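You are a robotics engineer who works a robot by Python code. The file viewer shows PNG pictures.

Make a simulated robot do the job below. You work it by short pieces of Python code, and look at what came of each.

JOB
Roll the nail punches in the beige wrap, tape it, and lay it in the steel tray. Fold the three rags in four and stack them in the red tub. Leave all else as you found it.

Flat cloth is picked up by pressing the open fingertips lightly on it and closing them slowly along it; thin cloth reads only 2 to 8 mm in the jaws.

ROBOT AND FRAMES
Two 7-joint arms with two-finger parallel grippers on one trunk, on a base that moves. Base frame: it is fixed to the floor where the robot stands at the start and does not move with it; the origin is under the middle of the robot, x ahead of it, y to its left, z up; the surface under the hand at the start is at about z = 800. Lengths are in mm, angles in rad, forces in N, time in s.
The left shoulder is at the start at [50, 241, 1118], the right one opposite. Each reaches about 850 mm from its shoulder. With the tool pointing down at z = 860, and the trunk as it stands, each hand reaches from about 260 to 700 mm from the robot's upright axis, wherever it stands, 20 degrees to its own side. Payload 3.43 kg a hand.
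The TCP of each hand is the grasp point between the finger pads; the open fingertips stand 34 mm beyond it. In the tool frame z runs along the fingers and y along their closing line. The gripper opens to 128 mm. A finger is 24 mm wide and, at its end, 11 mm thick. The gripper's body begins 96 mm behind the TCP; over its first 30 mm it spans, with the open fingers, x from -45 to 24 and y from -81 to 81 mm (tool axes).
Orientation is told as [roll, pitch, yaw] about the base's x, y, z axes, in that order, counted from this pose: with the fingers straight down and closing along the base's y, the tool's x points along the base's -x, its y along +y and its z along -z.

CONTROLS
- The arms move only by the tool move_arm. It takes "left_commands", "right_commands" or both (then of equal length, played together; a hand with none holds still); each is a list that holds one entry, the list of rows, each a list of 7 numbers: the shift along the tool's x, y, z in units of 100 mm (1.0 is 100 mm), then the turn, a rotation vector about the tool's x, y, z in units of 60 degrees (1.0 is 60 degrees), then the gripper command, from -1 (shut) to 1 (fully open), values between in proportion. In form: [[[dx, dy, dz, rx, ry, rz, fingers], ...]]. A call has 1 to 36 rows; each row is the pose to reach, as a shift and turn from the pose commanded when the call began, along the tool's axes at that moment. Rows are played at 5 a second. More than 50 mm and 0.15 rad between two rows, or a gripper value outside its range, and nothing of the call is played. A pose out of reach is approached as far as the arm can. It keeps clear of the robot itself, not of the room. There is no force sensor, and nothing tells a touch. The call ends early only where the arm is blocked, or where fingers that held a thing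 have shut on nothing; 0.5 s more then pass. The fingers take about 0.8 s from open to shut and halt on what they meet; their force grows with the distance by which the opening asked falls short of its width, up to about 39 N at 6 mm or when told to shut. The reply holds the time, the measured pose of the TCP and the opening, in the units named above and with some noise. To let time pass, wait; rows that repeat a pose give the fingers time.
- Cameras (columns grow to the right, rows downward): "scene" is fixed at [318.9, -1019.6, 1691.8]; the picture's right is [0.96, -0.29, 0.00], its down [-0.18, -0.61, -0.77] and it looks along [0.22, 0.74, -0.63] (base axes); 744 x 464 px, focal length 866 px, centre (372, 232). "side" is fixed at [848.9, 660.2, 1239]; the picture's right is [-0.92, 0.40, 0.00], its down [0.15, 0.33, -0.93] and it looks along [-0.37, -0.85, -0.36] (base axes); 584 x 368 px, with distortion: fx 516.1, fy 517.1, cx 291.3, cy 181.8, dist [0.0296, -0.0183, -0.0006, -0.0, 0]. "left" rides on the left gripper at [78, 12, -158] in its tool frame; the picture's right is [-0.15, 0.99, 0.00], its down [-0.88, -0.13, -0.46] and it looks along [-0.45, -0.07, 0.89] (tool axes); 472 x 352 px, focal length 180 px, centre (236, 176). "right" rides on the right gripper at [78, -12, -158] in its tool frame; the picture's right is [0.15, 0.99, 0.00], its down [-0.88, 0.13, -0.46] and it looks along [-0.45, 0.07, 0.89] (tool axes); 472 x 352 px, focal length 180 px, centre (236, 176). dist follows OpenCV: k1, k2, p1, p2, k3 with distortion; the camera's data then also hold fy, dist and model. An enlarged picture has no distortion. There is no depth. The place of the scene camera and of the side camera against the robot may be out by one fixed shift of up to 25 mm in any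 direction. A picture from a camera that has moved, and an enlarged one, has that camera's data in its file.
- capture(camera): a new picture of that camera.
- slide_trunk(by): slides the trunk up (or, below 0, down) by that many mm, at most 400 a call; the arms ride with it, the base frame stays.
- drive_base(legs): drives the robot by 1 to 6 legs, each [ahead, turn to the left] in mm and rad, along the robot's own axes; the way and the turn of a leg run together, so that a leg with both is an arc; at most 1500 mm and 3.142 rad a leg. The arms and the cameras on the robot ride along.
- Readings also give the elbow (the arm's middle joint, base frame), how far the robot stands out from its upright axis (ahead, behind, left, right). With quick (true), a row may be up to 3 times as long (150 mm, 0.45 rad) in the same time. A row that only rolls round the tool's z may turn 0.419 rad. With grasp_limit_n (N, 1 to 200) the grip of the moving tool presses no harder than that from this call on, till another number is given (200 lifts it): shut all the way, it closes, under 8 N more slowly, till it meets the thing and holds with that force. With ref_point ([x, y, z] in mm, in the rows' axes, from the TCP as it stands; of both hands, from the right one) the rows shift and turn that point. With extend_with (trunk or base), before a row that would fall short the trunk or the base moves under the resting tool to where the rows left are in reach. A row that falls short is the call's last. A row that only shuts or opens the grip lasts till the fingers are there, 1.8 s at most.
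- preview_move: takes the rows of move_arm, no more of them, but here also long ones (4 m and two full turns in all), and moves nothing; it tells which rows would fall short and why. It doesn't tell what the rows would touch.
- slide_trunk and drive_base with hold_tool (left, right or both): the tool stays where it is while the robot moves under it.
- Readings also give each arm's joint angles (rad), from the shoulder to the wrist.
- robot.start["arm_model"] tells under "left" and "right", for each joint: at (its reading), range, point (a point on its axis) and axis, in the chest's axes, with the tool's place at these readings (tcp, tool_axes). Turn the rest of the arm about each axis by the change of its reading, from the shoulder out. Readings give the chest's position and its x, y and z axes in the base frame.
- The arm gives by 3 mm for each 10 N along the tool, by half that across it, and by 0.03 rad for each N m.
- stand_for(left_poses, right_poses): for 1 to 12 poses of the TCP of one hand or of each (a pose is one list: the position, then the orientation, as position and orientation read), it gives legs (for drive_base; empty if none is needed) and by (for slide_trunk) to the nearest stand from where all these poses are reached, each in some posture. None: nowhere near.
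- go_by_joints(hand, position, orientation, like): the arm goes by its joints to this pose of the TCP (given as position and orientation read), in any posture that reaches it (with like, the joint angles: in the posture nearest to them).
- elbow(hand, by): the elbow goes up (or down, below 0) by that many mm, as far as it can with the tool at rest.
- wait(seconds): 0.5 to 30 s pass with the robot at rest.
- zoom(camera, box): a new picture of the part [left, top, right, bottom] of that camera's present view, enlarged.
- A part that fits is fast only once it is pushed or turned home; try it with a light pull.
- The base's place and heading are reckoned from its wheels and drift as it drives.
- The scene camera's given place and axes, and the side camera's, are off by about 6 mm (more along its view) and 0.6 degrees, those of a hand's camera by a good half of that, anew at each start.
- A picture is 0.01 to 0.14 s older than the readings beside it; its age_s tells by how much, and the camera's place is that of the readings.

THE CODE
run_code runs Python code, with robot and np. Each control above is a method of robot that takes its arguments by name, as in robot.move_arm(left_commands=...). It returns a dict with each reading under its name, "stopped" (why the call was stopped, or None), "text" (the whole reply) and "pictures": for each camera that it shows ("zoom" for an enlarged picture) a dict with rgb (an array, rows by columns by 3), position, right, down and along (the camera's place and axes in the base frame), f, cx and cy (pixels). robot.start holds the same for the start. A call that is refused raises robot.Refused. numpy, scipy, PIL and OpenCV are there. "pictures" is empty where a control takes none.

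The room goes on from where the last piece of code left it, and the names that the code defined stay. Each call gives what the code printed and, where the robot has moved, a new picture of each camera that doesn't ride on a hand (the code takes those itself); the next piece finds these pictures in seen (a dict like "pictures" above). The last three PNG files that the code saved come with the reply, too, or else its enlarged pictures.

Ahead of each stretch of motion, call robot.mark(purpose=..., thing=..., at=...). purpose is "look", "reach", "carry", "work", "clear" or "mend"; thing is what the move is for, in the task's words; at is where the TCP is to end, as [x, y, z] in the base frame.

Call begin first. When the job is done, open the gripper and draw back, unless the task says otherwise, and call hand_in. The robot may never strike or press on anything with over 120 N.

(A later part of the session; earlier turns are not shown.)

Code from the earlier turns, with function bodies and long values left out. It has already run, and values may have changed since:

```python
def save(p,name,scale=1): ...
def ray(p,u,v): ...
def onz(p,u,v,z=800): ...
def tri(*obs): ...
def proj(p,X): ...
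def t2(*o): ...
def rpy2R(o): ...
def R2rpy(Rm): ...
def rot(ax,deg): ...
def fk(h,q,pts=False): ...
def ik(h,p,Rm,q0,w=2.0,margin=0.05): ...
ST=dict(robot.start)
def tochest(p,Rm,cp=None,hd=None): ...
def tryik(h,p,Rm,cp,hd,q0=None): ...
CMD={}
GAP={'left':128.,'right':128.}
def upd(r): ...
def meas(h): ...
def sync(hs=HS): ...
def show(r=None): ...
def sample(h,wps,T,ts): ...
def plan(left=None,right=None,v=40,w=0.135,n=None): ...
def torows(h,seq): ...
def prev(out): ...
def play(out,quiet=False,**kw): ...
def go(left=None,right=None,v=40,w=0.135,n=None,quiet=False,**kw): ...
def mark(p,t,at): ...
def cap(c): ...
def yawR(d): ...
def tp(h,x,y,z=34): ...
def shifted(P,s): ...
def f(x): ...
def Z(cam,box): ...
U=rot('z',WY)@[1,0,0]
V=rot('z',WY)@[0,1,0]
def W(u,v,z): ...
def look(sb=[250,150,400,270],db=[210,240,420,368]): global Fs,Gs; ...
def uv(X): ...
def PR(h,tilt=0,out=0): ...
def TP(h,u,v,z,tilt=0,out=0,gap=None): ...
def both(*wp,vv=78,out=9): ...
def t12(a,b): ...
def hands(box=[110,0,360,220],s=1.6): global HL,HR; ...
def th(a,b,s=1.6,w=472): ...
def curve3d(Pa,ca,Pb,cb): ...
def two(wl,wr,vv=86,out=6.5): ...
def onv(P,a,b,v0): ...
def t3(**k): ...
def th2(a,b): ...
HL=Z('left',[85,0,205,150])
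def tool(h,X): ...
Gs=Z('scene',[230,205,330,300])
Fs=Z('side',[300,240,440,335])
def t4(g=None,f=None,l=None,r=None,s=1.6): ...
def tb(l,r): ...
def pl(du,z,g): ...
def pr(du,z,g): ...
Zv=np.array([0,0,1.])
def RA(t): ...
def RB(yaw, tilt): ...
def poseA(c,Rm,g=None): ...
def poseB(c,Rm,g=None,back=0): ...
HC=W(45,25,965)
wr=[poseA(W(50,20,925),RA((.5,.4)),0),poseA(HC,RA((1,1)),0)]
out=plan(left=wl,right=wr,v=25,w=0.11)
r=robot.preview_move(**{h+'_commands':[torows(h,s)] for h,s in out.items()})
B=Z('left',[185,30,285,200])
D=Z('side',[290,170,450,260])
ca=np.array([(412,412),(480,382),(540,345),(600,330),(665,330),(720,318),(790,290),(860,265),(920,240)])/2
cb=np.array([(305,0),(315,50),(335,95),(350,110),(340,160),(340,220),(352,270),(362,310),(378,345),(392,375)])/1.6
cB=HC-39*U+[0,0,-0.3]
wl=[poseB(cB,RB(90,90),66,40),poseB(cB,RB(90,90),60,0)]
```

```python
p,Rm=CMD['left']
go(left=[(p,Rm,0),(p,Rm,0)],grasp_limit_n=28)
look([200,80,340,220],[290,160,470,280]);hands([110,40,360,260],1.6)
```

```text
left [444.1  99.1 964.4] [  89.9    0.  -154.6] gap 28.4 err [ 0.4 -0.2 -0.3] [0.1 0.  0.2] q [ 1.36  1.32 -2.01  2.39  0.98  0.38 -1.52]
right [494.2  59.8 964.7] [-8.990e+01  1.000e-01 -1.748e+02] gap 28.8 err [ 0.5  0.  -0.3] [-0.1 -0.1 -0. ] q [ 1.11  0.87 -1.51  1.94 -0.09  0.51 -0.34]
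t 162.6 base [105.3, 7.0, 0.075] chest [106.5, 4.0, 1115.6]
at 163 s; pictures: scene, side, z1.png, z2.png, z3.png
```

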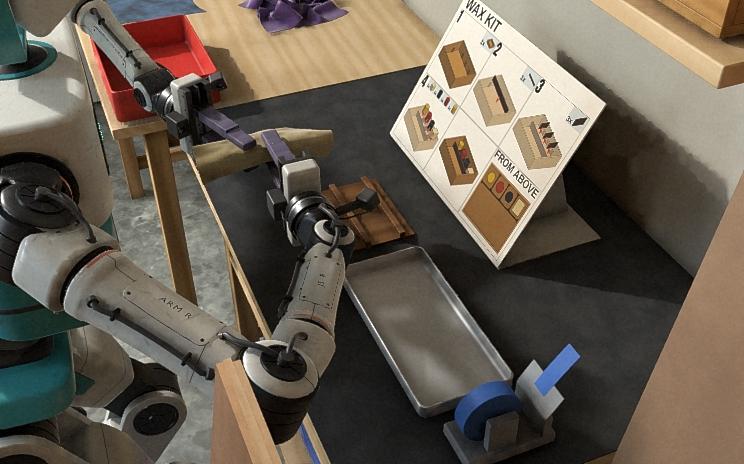

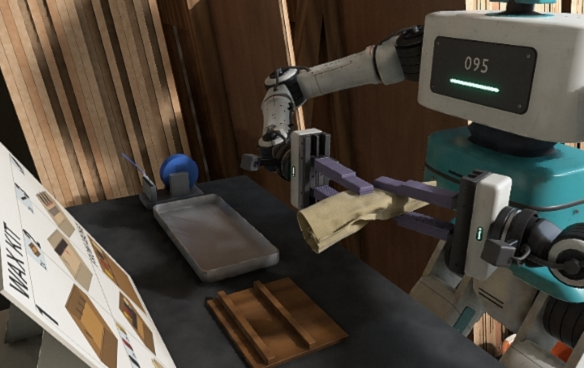

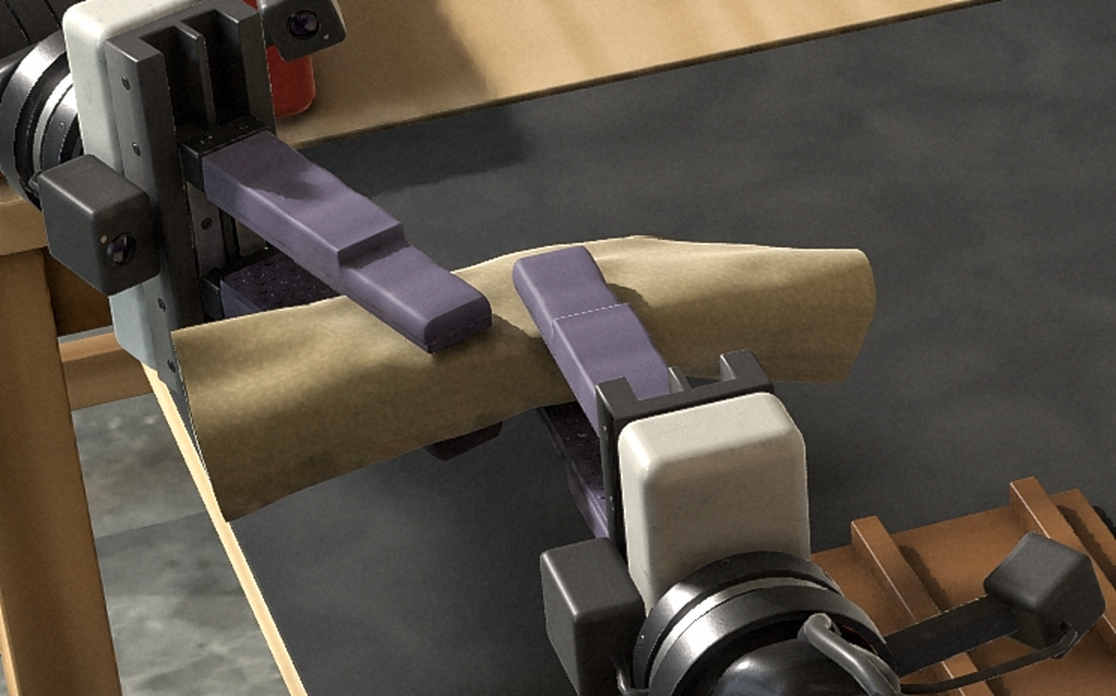

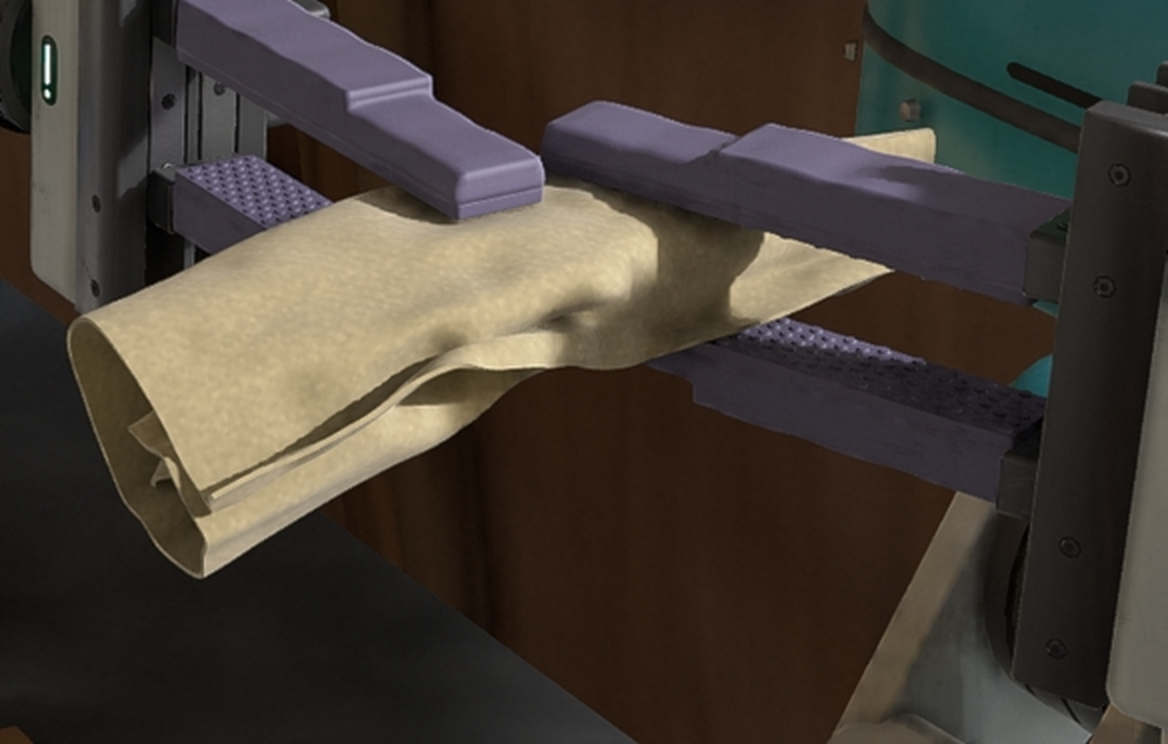

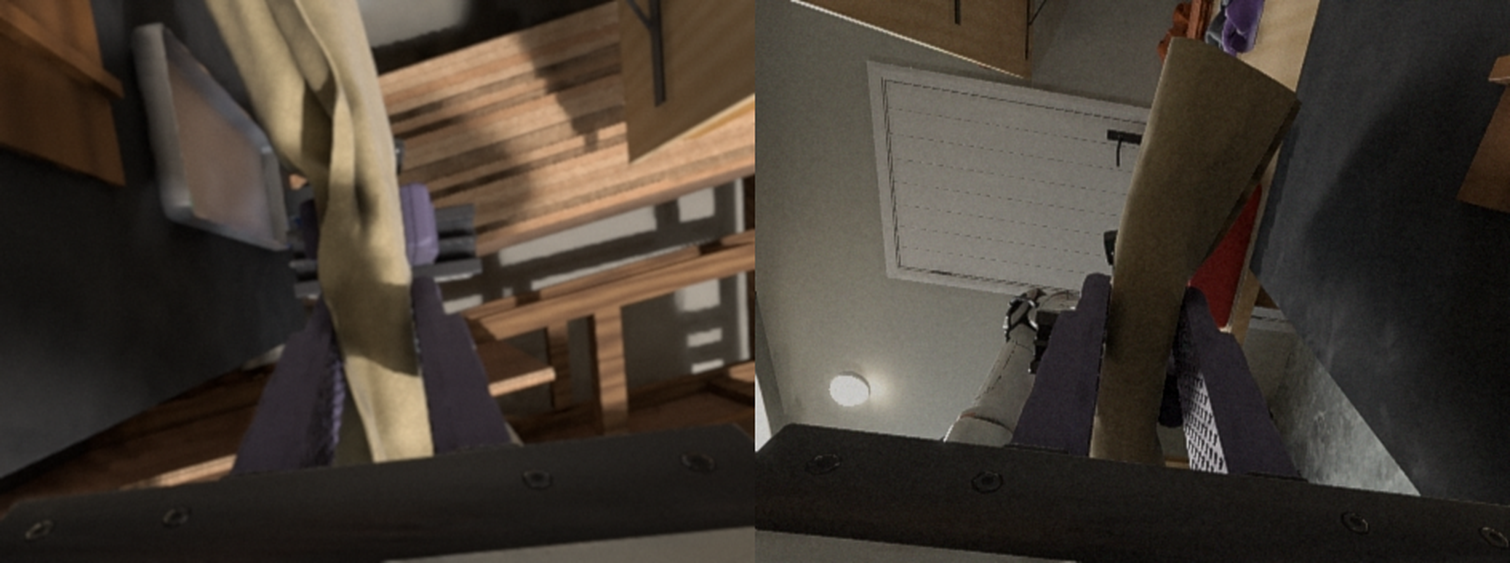

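```python
A=Z('scene',[430,330,600,464]);save(A,'a.png',1.5)
B=Z('side',[110,140,210,215]);save(B,'b.png',2)
```

```text
at 163 s; pictures: a.png, b.png
```

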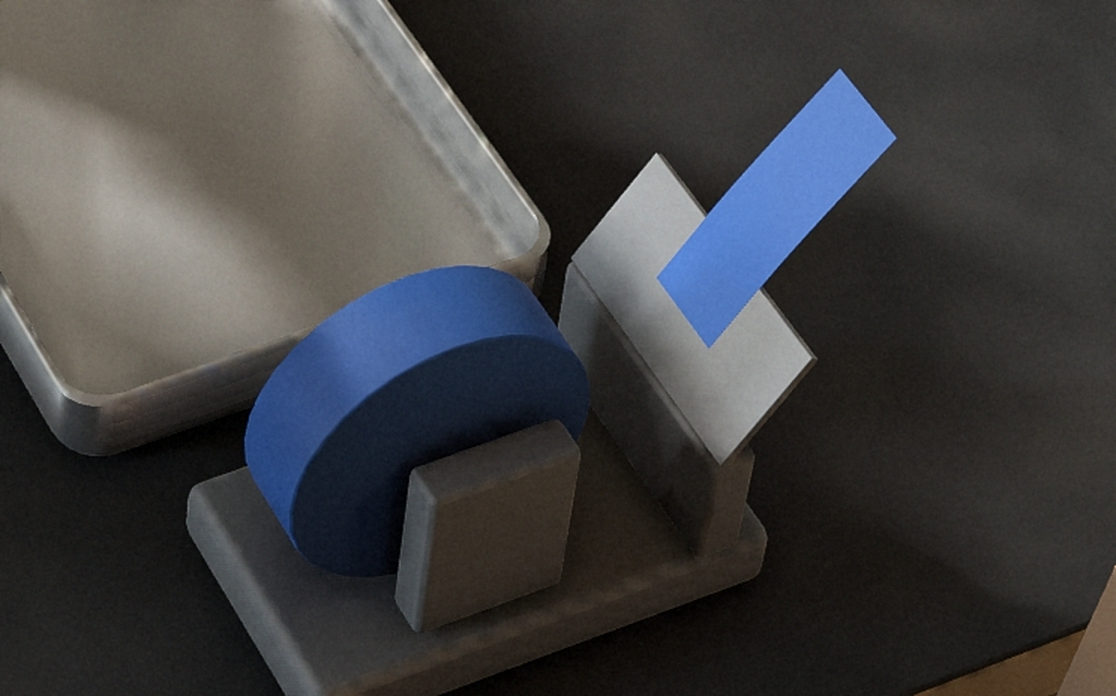

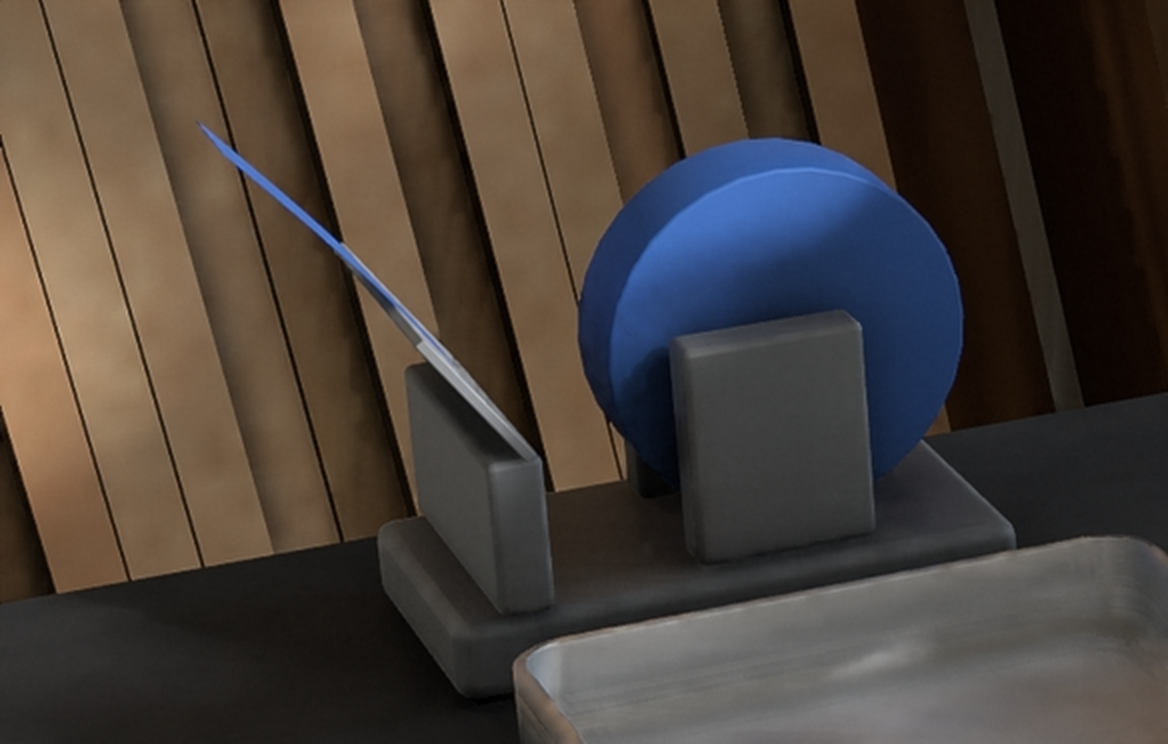

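```python
def ab(a,b):
    X,e=tri((A,a[0]/1.5,a[1]/1.5),(B,b[0]/2,b[1]/2));return X,np.round(e,1)
pts=dict(rampTL=((657,153),(420,341)),rampTR=((816,358),(343,243)),rampBL=((573,261),(532,459)),tipL=((840,69),(236,165)),tipR=((897,137),(197,122)))
TPS={}
for k,(a,b) in pts.items():
    X,e=ab(a,b);TPS[k]=X;print(k,X.round(1),uv(X),e)
n=np.cross(TPS['rampTR']-TPS['rampTL'],TPS['rampBL']-TPS['rampTL']);n/=np.linalg.norm(n);print('n',n)
for k,px in dict(endL=(657,277),endR=(710,347),edgeL=(706,217),edgeR=(761,289)).items():
    o,d=ray(A,px[0]/1.5,px[1]/1.5);X=o+d*((TPS['rampTL']-o)@n)/(d@n);TPS[k]=X;print(k,X.round(1),uv(X))
print(np.linalg.norm(TPS['endL']-TPS['endR']),np.linalg.norm(TPS['endL']-TPS['edgeL']),np.linalg.norm(TPS['edgeL']-TPS['tipL']),np.linalg.norm(TPS['tipL']-TPS['tipR']))
```

```text
rampTL [ 730.5 -370.6  885.8] [ 241.8 -449.1  885.8] [1.2 1.2]
rampTR [ 737.2 -440.2  886.2] [ 242.2 -519.   886.2] [2.4 2.4]
rampBL [ 710.4 -373.1  855.6] [ 221.6 -449.7  855.6] [1.4 1.4]
tipL [ 762.5 -388.9  923.3] [ 272.  -470.2  923.3] [3.2 3.2]
tipR [ 765.7 -413.7  925.1] [ 272.9 -495.2  925.1] [1.9 1.9]
n [ 0.82711015  0.07642112 -0.55682009]
endL [ 722.4 -395.   870.4] [ 231.5 -472.6  870.4]
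endR [ 725.  -418.9  870.9] [ 231.9 -496.7  870.9]
edgeL [ 733.6 -393.9  887.2] [ 242.8 -472.5  887.2]
edgeR [ 736.1 -418.4  887.5] [ 243.  -497.2  887.5]
24.05146107886178 20.21579438445999 46.53597472611998 25.07030115495227
at 163 s; pictures: none, as the robot has not moved
```

```python
S=Z('scene',[560,0,744,115]);save(S,'a.png',1.3)
C=Z('left',[270,0,472,150]);save(C,'b.png',2.2)
```

```text
at 163 s; pictures: a.png, b.png
```

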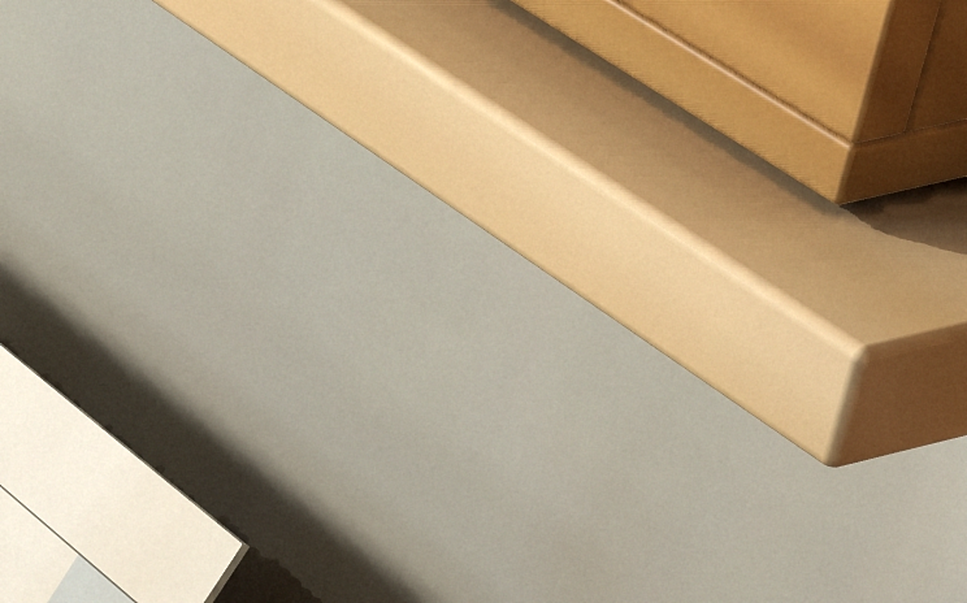

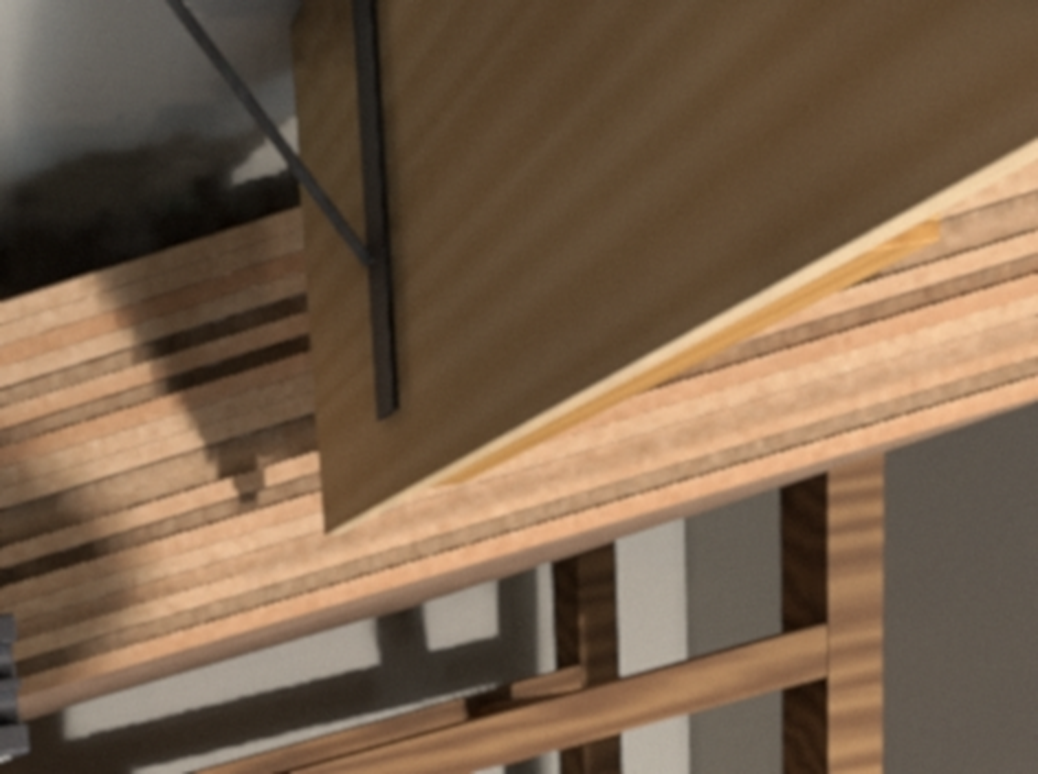

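```python
X,e=tri((S,833/1.3,467/1.3),(C,327/2.2,533/2.2));print('shelf corner',X.round(),uv(X),e)
zs=X[2]
for px in [(385,415),(372,260),(1030,165)]:
    Y=onz(C,px[0]/2.2,px[1]/2.2,zs-(8 if px[0]<500 else 0));print(Y.round(),uv(Y))
cp=np.array(ST['chest position']);hd=np.degrees(0.0768)
for tilt in (0,-5,-10,-15):
    p,Rm,_=TP('right',264,-484,912,tilt,0)
    print(tilt,tryik('right',p,Rm,cp,hd,[1.9,0.3,-2.1,1.0,-1.0,1.0,-0.6]),(p-236*Rm[:,2]).round())
```

```text
shelf corner [ 697. -596. 1409.] [ 188.2 -670.2 1408.6] [1.9, 1.9]
[ 743. -470. 1401.] [ 245.6 -548.9 1400.6]
[ 857. -463. 1401.] [ 359.3 -552.8 1400.6]
[ 640.  -85. 1409.] [ 177.8 -156.9 1408.6]
0 (array([ 1.78,  0.49, -2.16,  0.32, -1.05,  1.6 , -1.81]), np.float64(0.2), np.float64(0.001), array([ 327., -373., 1163.])) [ 756. -403. 1182.]
-5 (array([ 1.9 ,  0.66, -2.19,  0.69, -1.08,  1.43, -1.65]), np.float64(0.0), np.float64(0.0), array([ 294., -419., 1187.])) [ 732. -406. 1181.]
-10 (array([ 1.98,  0.77, -2.22,  0.91, -1.13,  1.31, -1.56]), np.float64(0.0), np.float64(0.0), array([ 269., -446., 1196.])) [ 709. -408. 1178.]
-15 (array([ 2.03,  0.86, -2.23,  1.08, -1.19,  1.19, -1.49]), np.float64(0.0), np.float64(0.0), array([ 247., -466., 1200.])) [ 686. -410. 1173.]
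at 163 s; pictures: none, as the robot has not moved
```

```python
pA,RmA=CMD['right']
wr=[(pA,RmA,56),(pA-18*RmA[:,2],RmA,56),(W(95,-60,990),RA((.55,.42)),40),(W(185,-290,1000),PR('right',-3,0),24)]
wl=[poseB(cB,RB(90,90),0),poseB(cB+[0,0,0]+42*V,RB(90,90),0),poseB(W(10,65,945),RB(72,45),0),poseB(W(22,45,875),RB(25,0),0)]
out=plan(left=wl,right=wr,v=[20,18,30,36],w=0.11,n=[3,3,1,1])
r=robot.preview_move(**{h+'_commands':[torows(h,s)] for h,s in out.items()});print(len(out['left']),r['text'][:900])
q=np.array(ST['right_joint angles'])
for i,(p,Rm,g) in enumerate(out['right']):
    q,e,eo,el=tryik('right',p,Rm,cp,hd,q)
    if i%3==2: print(i,q,e,(rot(Zv,hd)@[el[0],el[1],0]+[cp[0],cp[1],el[2]]).round())
```

```text
28 every row is in reach
2 [ 1.11  0.87 -1.51  1.95 -0.09  0.51 -0.33] 0.0 [ 385. -441. 1020.]
5 [ 1.11  0.92 -1.51  1.95 -0.08  0.55 -0.34] 0.0 [ 375. -452. 1025.]
8 [ 1.44  0.87 -1.7   1.85 -0.3   0.74 -0.08] 0.0 [ 404. -439. 1086.]
11 [ 1.67  0.74 -1.78  1.69 -0.44  0.99  0.06] 0.0 [ 431. -407. 1135.]
14 [ 1.81  0.56 -1.83  1.49 -0.54  1.25  0.09] 0.0 [ 451. -361. 1175.]
17 [ 1.89  0.43 -1.86  1.33 -0.65  1.46 -0.01] 0.0 [ 460. -322. 1202.]
20 [ 1.94  0.43 -1.87  1.31 -0.8   1.56 -0.24] 0.0 [ 455. -323. 1215.]
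23 [ 2.    0.52 -1.9   1.35 -0.97  1.59 -0.52] 0.0 [ 442. -348. 1226.]
26 [ 2.05  0.66 -1.93  1.41 -1.17  1.56 -0.82] 0.0 [ 420. -389. 1227.]
at 163 s; pictures: scene, side
```

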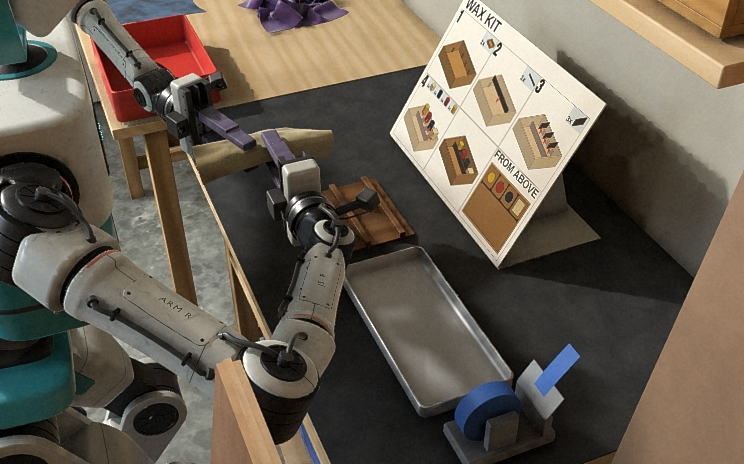

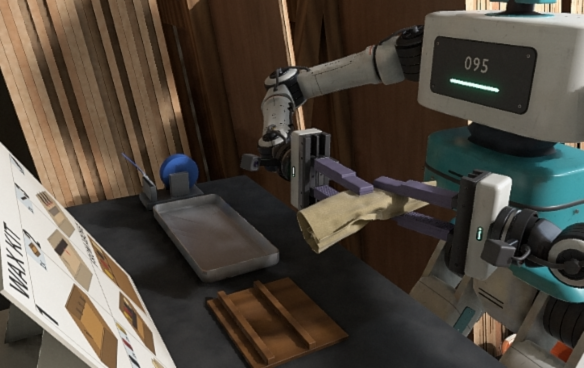

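```python
mark('clear','beige wrap',pA)
go(right=[(pA,RmA,56)],n=2,grasp_limit_n=200,quiet=True);print(ST['right_finger_gap'],ST['left_finger_gap'])
assert ST['right_finger_gap']>48 and ST['left_finger_gap']>24
out=plan(left=wl[1:],right=wr[1:],v=[16,30,36],w=0.11,n=[3,1,1])
mark('work','beige wrap',wl[-1][0]);play(out);print(ST['right_elbow'],ST['left_elbow'])
look([200,130,380,290],[280,200,450,350]);hands([110,0,360,240],1.6)
```

```text
55.8 28.4
STOPPED: stopped in row 24 (left hand): the held thing left the tool; the commanded pose is now the measured one
left [461.4 113.2 907.5] [  6.2  22.1 128.5] gap 2.9 err [-1.8  5.4 12.6] [-5.   3.6  6.1] q [ 2.14  0.74 -2.17  2.27 -1.43  0.77  0.41]
right [ 640.8 -175.   998.9] [ -2.2   2.  -91.3] gap 25.6 err [-18.7  42.3  -1.1] [ 1.8  5.2 -6.4] q [ 2.03  0.63 -1.93  1.41 -1.14  1.57 -0.76]
t 168.7 base [105.3, 7.0, 0.075] chest [106.3, 3.9, 1118.9]
t: 168.7
left_position: [461.4, 113.2, 907.5]
left_orientation: [0.108, 0.386, 2.243]
left_finger_gap: 2.9
left_joint angles: [2.14, 0.735, -2.171, 2.272, -1.426, 0.768, 0.407]
left_elbow: [331.0, 458.9, 1239.0]
right_position: [640.8, -175.0, 998.9]
right_orientation: [-0.038, 0.035, -1.593]
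right_finger_gap: 25.6
right_joint angles: [2.033, 0.632, -1.929, 1.407, -1.145, 1.566, -0.764]
right_elbow: [424.0, -382.0, 1229.0]
left joints allow a turn about the tool's z of: [3.316, -2.793]
right joints allow a turn about the tool's z of: [4.014, -2.269]
trunk travel left (down, up): [-290.0, 111.0]
robot x, y, heading: [105.3, 7.0, 0.075]
stands out: [590.0, 280.0, 510.0, 480.0]
chest position: [106.3, 3.9, 1118.9]
chest axes: [[0.997, 0.0768, 0.0001], [-0.0768, 0.997, 0.0], [-0.0001, -0.0001, 1.0]]
stopped in row 24 (left hand): the held thing left the tool; the commanded pose is now the measured one
Traceback (most recent call last):
  File "code124", line 5, in <module>
    mark('work','beige wrap',wl[-1][0]);play(out);print(ST['right_elbow'],ST['left_elbow'])
                                        ~~~~^^^^^
  File "code10", line 60, in play
    show(r);print(r['text'][:1200]);sync(list(out));raise Exception('stopped or short')
                                                    ^^^^^^^^^^^^^^^^^^^^^^^^^^^^^^^^^^^
Exception: stopped or short
at 169 s; pictures: scene, side
```

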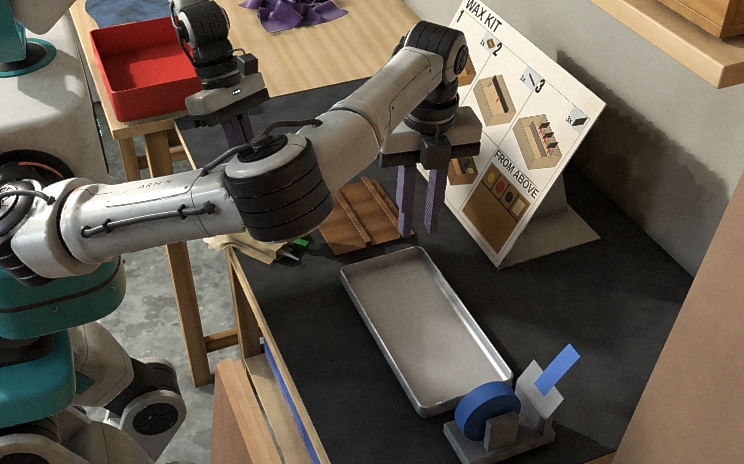

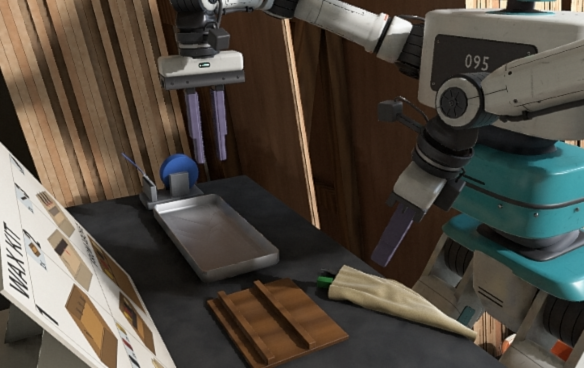

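```python
print(GAP)
look([190,200,330,290],[300,250,490,360]);hands([110,0,360,240],1.6)
```

```text
{'left': 0.0, 'right': 24.0}
at 170 s; pictures: z1.png, z2.png, z3.png
```

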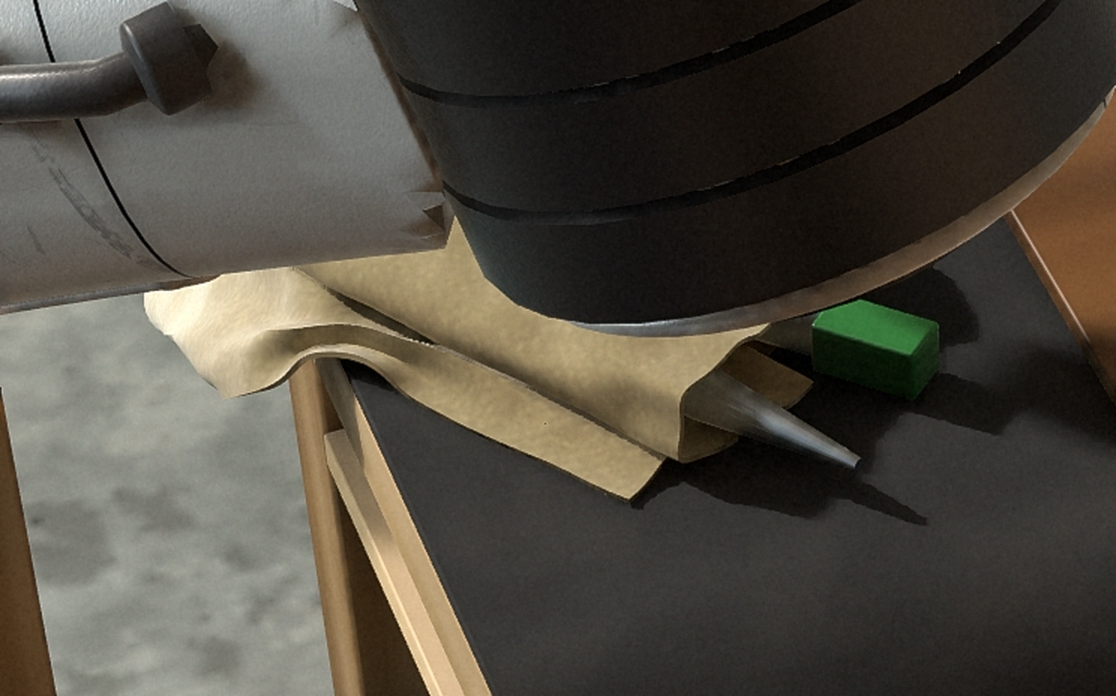

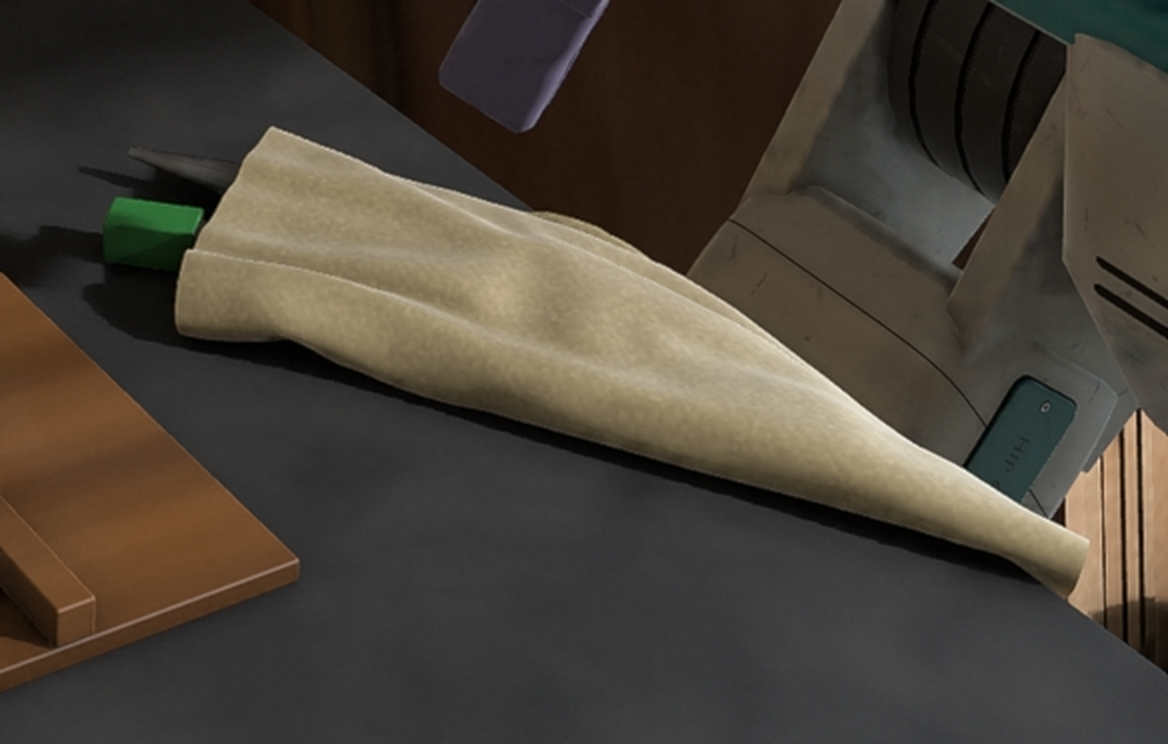

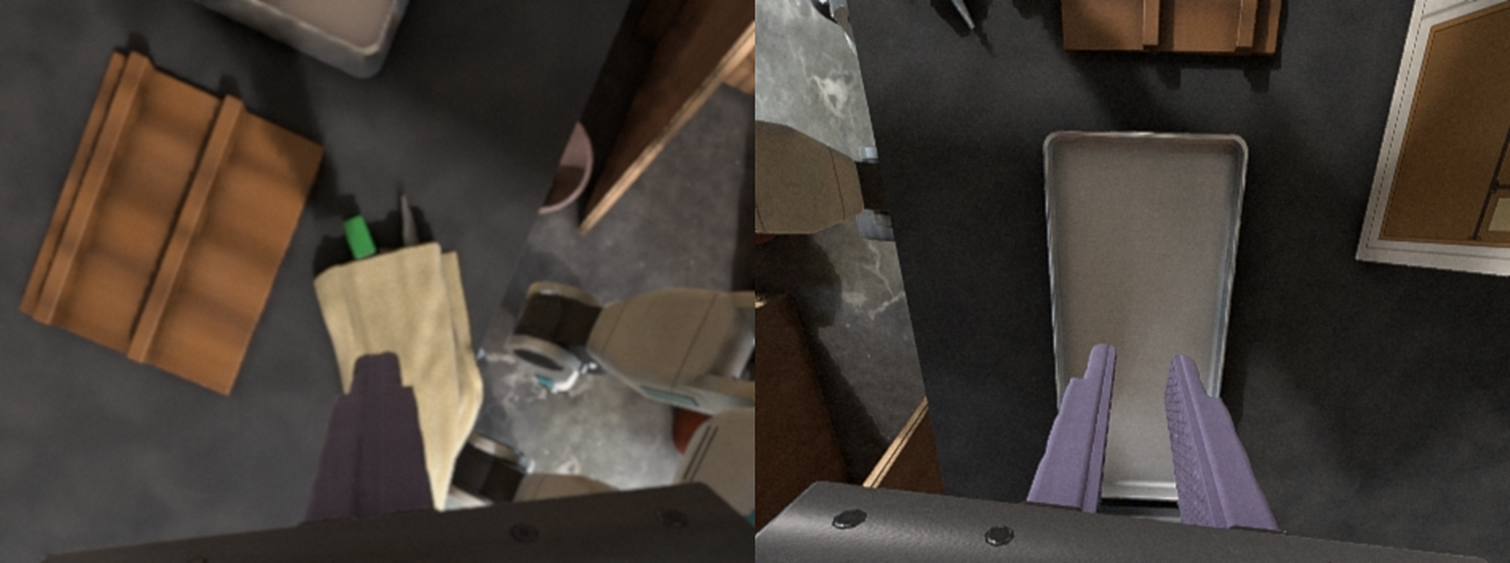

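```python
print('green head',t4(g=(915,357),f=(106,230)),'tip',t4(g=(857,462),f=(132,151),l=(403,196)))
print('tail R corner',uv(onz(Gs,630/1.5,498/1.5,801)),uv(onz(HL,456/1.6,252/1.6,801)))
print('tube R near top',t4(g=(683,405),f=(272,128),l=(438,243)))
print('far fold',[uv(onz(Fs,x/2,y/2,804)) for x,y in [(185,335),(290,340),(430,398),(650,460),(850,515),(1010,558)]])
o,d=ray(Fs,1080/2,590/2);print([uv(o+d*(zz-o[2])/d[2]) for zz in (790,800)])
print('tail edge',[uv(onz(Gs,x/1.5,y/1.5,801)) for x,y in [(520,455),(400,395)]],[uv(onz(Gs,x/1.5,y/1.5,795)) for x,y in [(270,388),(225,395),(150,320)]])
Lc=cap('left');save(Lc,'a.png',2.5)
A=Z('scene',[195,225,265,270]);save(A,'b.png',1.5)
```

```text
green head (array([ 73.4, -39.6, 806. ]), array([1.4, 1.4])) tip (array([ 49.9, -67.7, 807.8]), array([0.3, 0.2, 0.1]))
tail R corner [  5.7 -53.7 801. ] [  4.2 -52.2 801. ]
tube R near top (array([ 18.9, -47.2, 816.6]), array([1.2, 0.3, 0.9]))
far fold [array([ 81.2,   7.5, 804. ]), array([ 59.8,  21.8, 804. ]), array([ 44.4,  57.9, 804. ]), array([ 14.6, 102.1, 804. ]), array([-11.3, 139.7, 804. ]), array([-31.4, 168.1, 804. ])]
[array([-51.8, 171.6, 790. ]), array([-40.9, 180. , 800. ])]
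tail edge [array([-11.5, -32.4, 801. ]), array([-29.4,  -4.7, 801. ])] [array([-52.7,  14.7, 795. ]), array([-62.,  16., 795.]), array([-70.8,  45.9, 795. ])]
at 170 s; pictures: a.png, b.png
```

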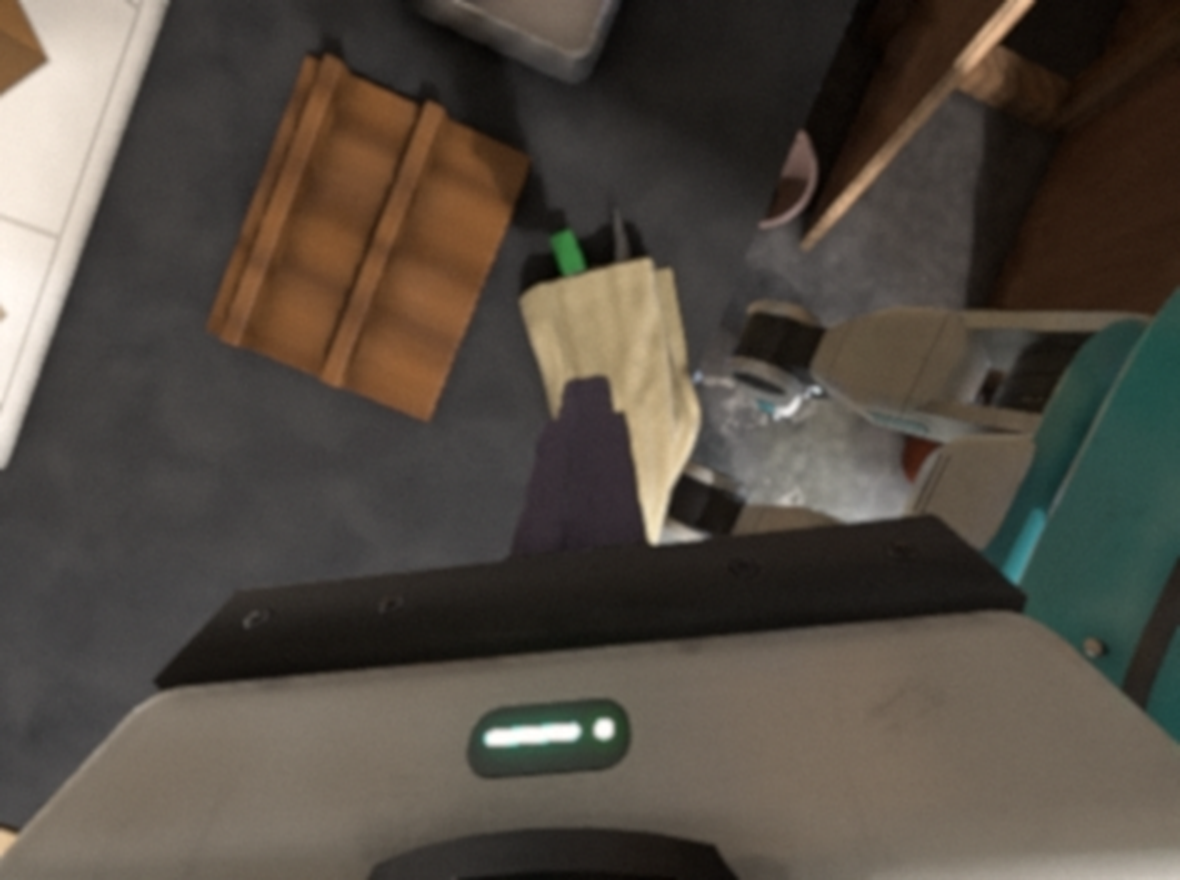

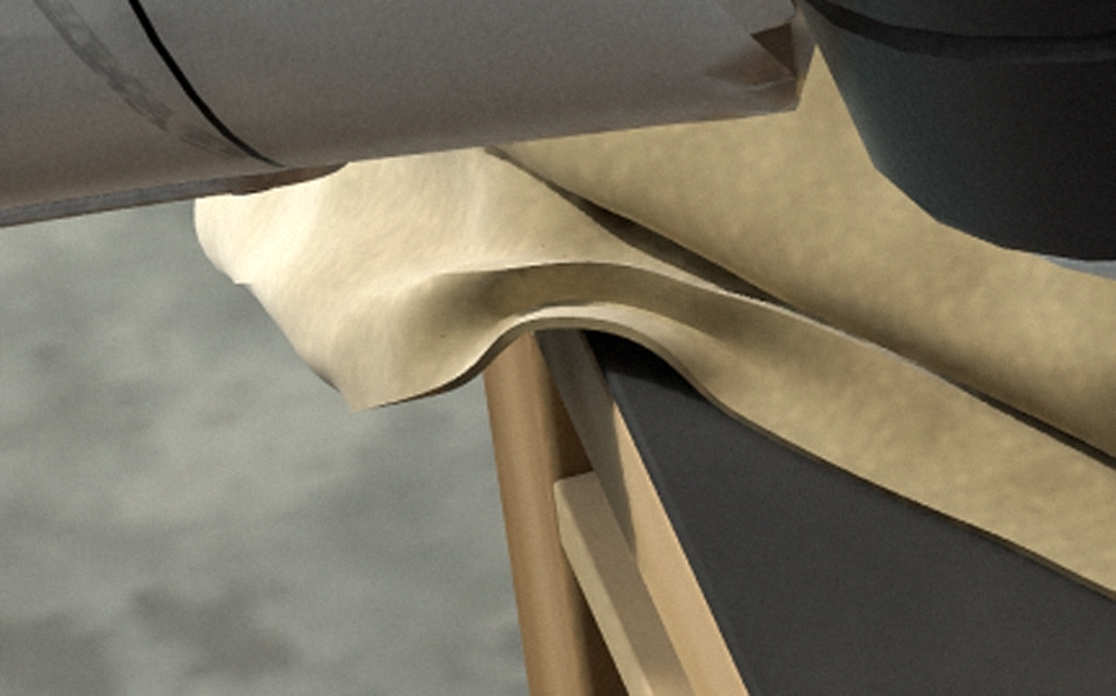

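```python
def PY(h,u,v,z,yaw=0,tilt=0,out=0,gap=None):
    Rm=rot(Zv,yaw)@PR(h,tilt,out);return (W(u,v,z)-34*Rm[:,2],Rm,gap)
wl=[PY('left',-8,115,872,35,0,8,32),PY('left',-15,136,840,35,0,2,32)]
mark('mend','beige wrap',wl[-1][0]);go(left=wl,v=20,grasp_limit_n=25)
look([190,200,330,290],[300,250,490,360]);hands([110,0,360,240],1.6)
```

```text
left [420.7 190.2 873.6] [1.0e-01 2.2e+00 1.3e+02] gap 32.4 err [-0.3  0.5 -0.4] [-0.2 -0.  -0.2] q [ 2.15  0.71 -2.23  2.31 -1.42  1.07  0.48]
right [ 640.8 -174.8  998.9] [ -2.2   2.  -91.4] gap 25.6 err [0.  0.2 0. ] [-0.  -0.  -0.1] q [ 2.03  0.63 -1.93  1.41 -1.14  1.57 -0.76]
t 172.0 base [105.3, 7.0, 0.075] chest [106.4, 4.1, 1118.8]
at 172 s; pictures: scene, side, z1.png, z2.png, z3.png
```

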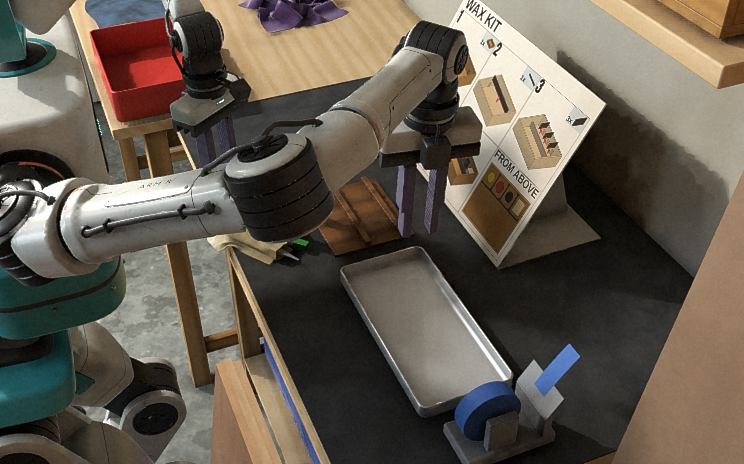

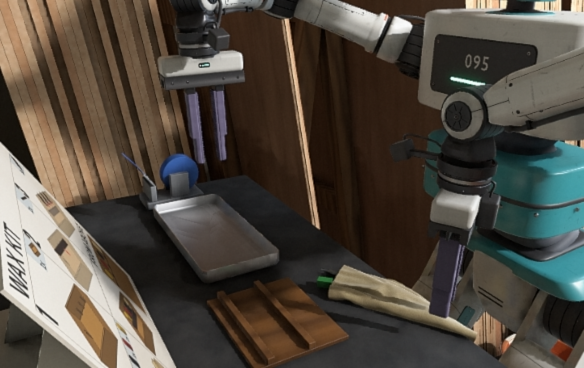

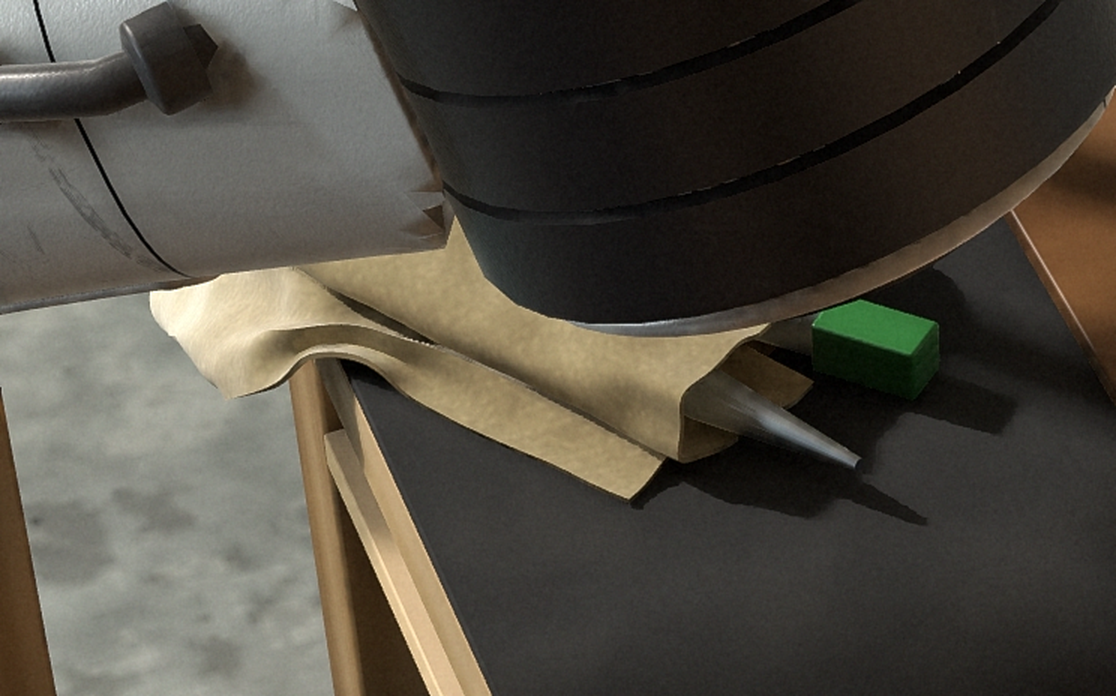

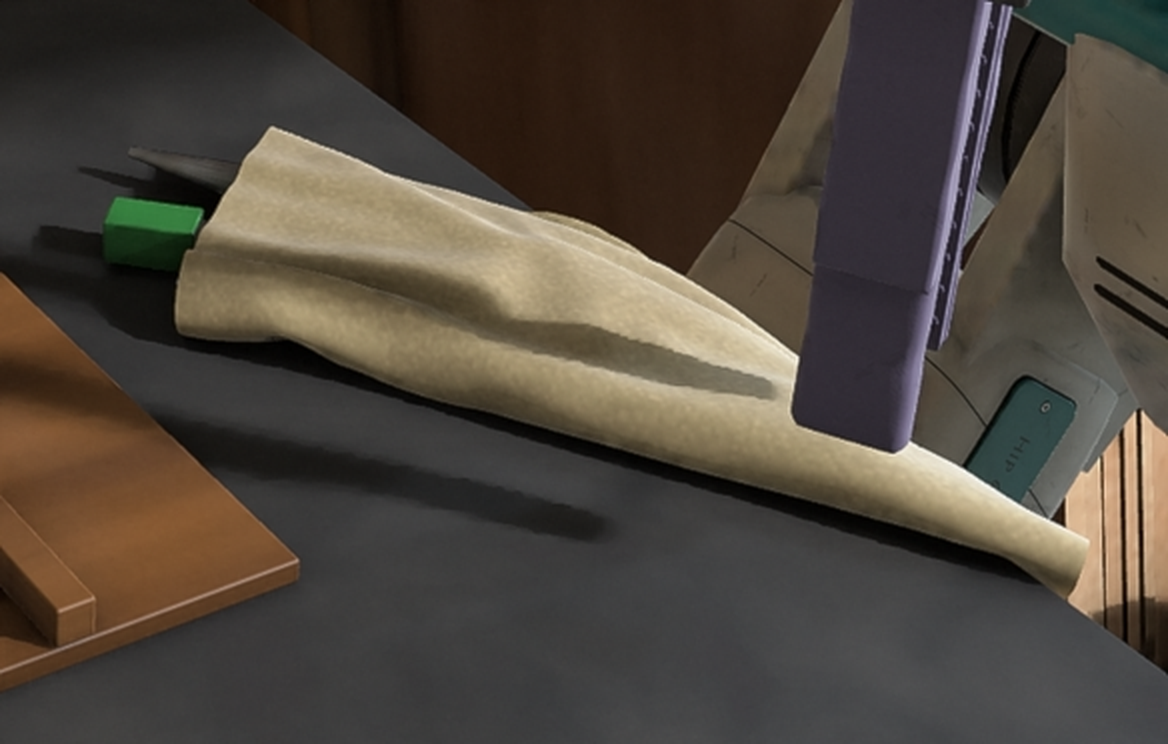

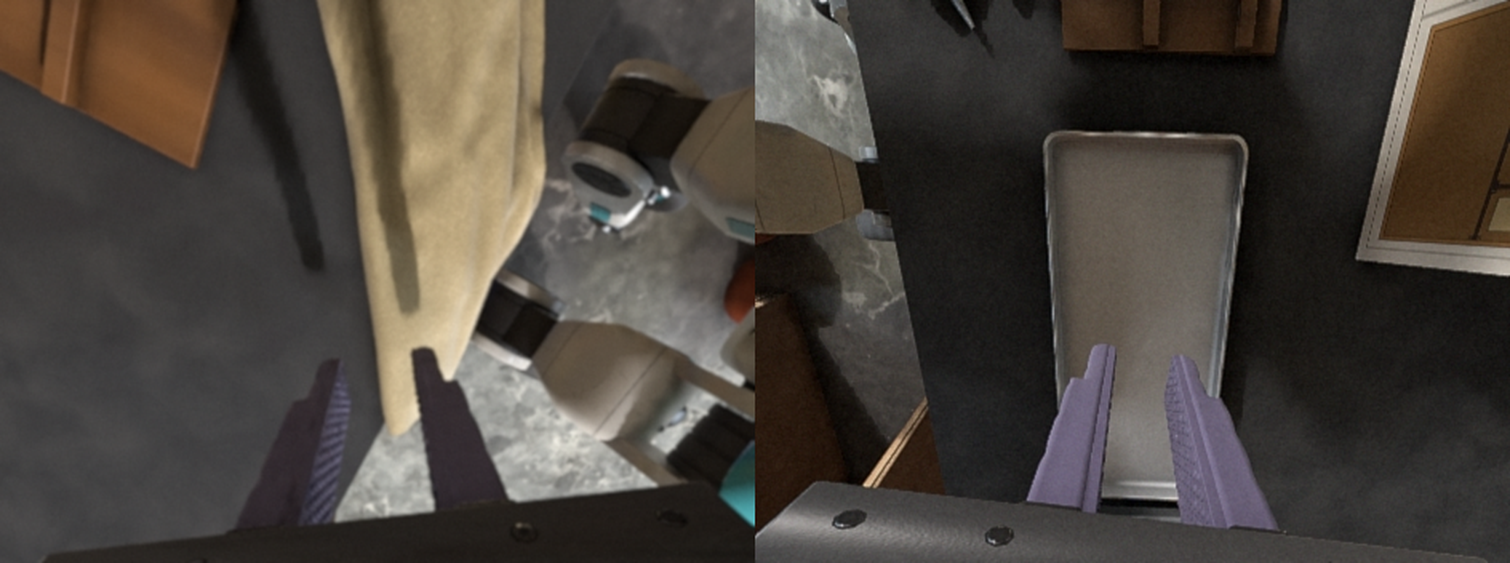

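```python
for px in [(365,280),(373,330),(380,380),(387,430)]: 
    X=onz(HL,px[0]/1.6,px[1]/1.6,810);print(uv(X),tool('left',X))
wl=[PY('left',-17,135,815,35,0,2,32),PY('left',-17,135,803,35,0,2,32)]
go(left=wl,v=[13,6])
```

```text
[  9.5 102.9 810. ] [40.5 -1.3 65.2]
[ -5.5 124.3 810. ] [14.3 -1.1 64.2]
[-21.7 148.2 810. ] [-14.5  -1.5  63.1]
[-39.6 174.9 810. ] [-46.6  -2.   61.9]
left [419.  188.4 837.4] [  0.2   2.3 130. ] gap 32.4 err [-0.1 -0.1  0.4] [-0.4 -0.  -0.2] q [ 2.01  0.71 -2.23  2.3  -1.58  1.05  0.54]
right [ 640.7 -175.1  999. ] [ -2.2   2.  -91.4] gap 25.6 err [-0.1 -0.1  0.1] [-0.  -0.  -0.1] q [ 2.03  0.63 -1.93  1.41 -1.14  1.56 -0.76]
t 173.2 base [105.3, 6.9, 0.075] chest [106.2, 3.8, 1119.5]
at 173 s; pictures: scene, side
```

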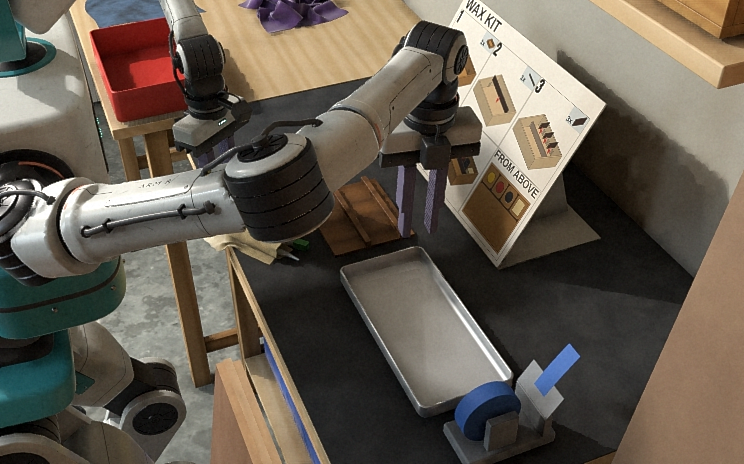

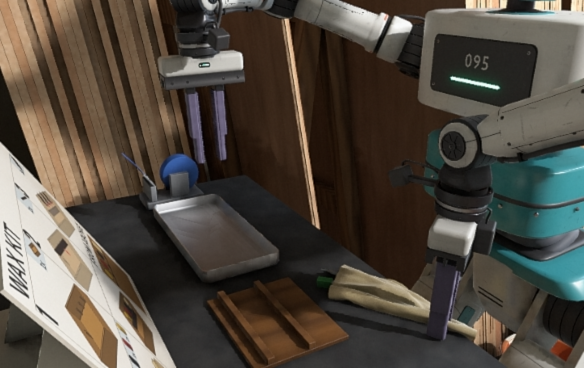

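```python
p,Rm=CMD['left']
go(left=[(p,Rm,20),(p,Rm,10),(p,Rm,0),(p,Rm,0)],quiet=True);print(ST['left_finger_gap'])
assert ST['left_finger_gap']>1.7
wl=[PY('left',-3,143,812,30,0,3,0),PY('left',40,156,820,15,0,6,0),PY('left',88,158,815,-3,0,8,0)]
mark('mend','beige wrap',wl[-1][0]);go(left=wl,v=[9,14,14])
look([190,170,370,290],[280,250,470,368]);hands([110,0,360,240],1.6)
```

```text
14.0
left [522.  223.8 848.5] [-0.1  7.8 92.2] gap 13.7 err [-0.1 -1.  -0.2] [ 0.2 -0.1  0. ] q [ 1.89  0.8  -2.1   1.91 -1.37  1.11 -0.61]
right [ 640.8 -175.   998.7] [ -2.2   2.  -91.4] gap 25.6 err [ 0.   0.  -0.2] [-0.  -0.  -0.1] q [ 2.03  0.63 -1.93  1.41 -1.14  1.57 -0.76]
t 177.8 base [105.3, 7.0, 0.075] chest [106.4, 3.9, 1118.8]
at 178 s; pictures: scene, side, z1.png, z2.png, z3.png
```

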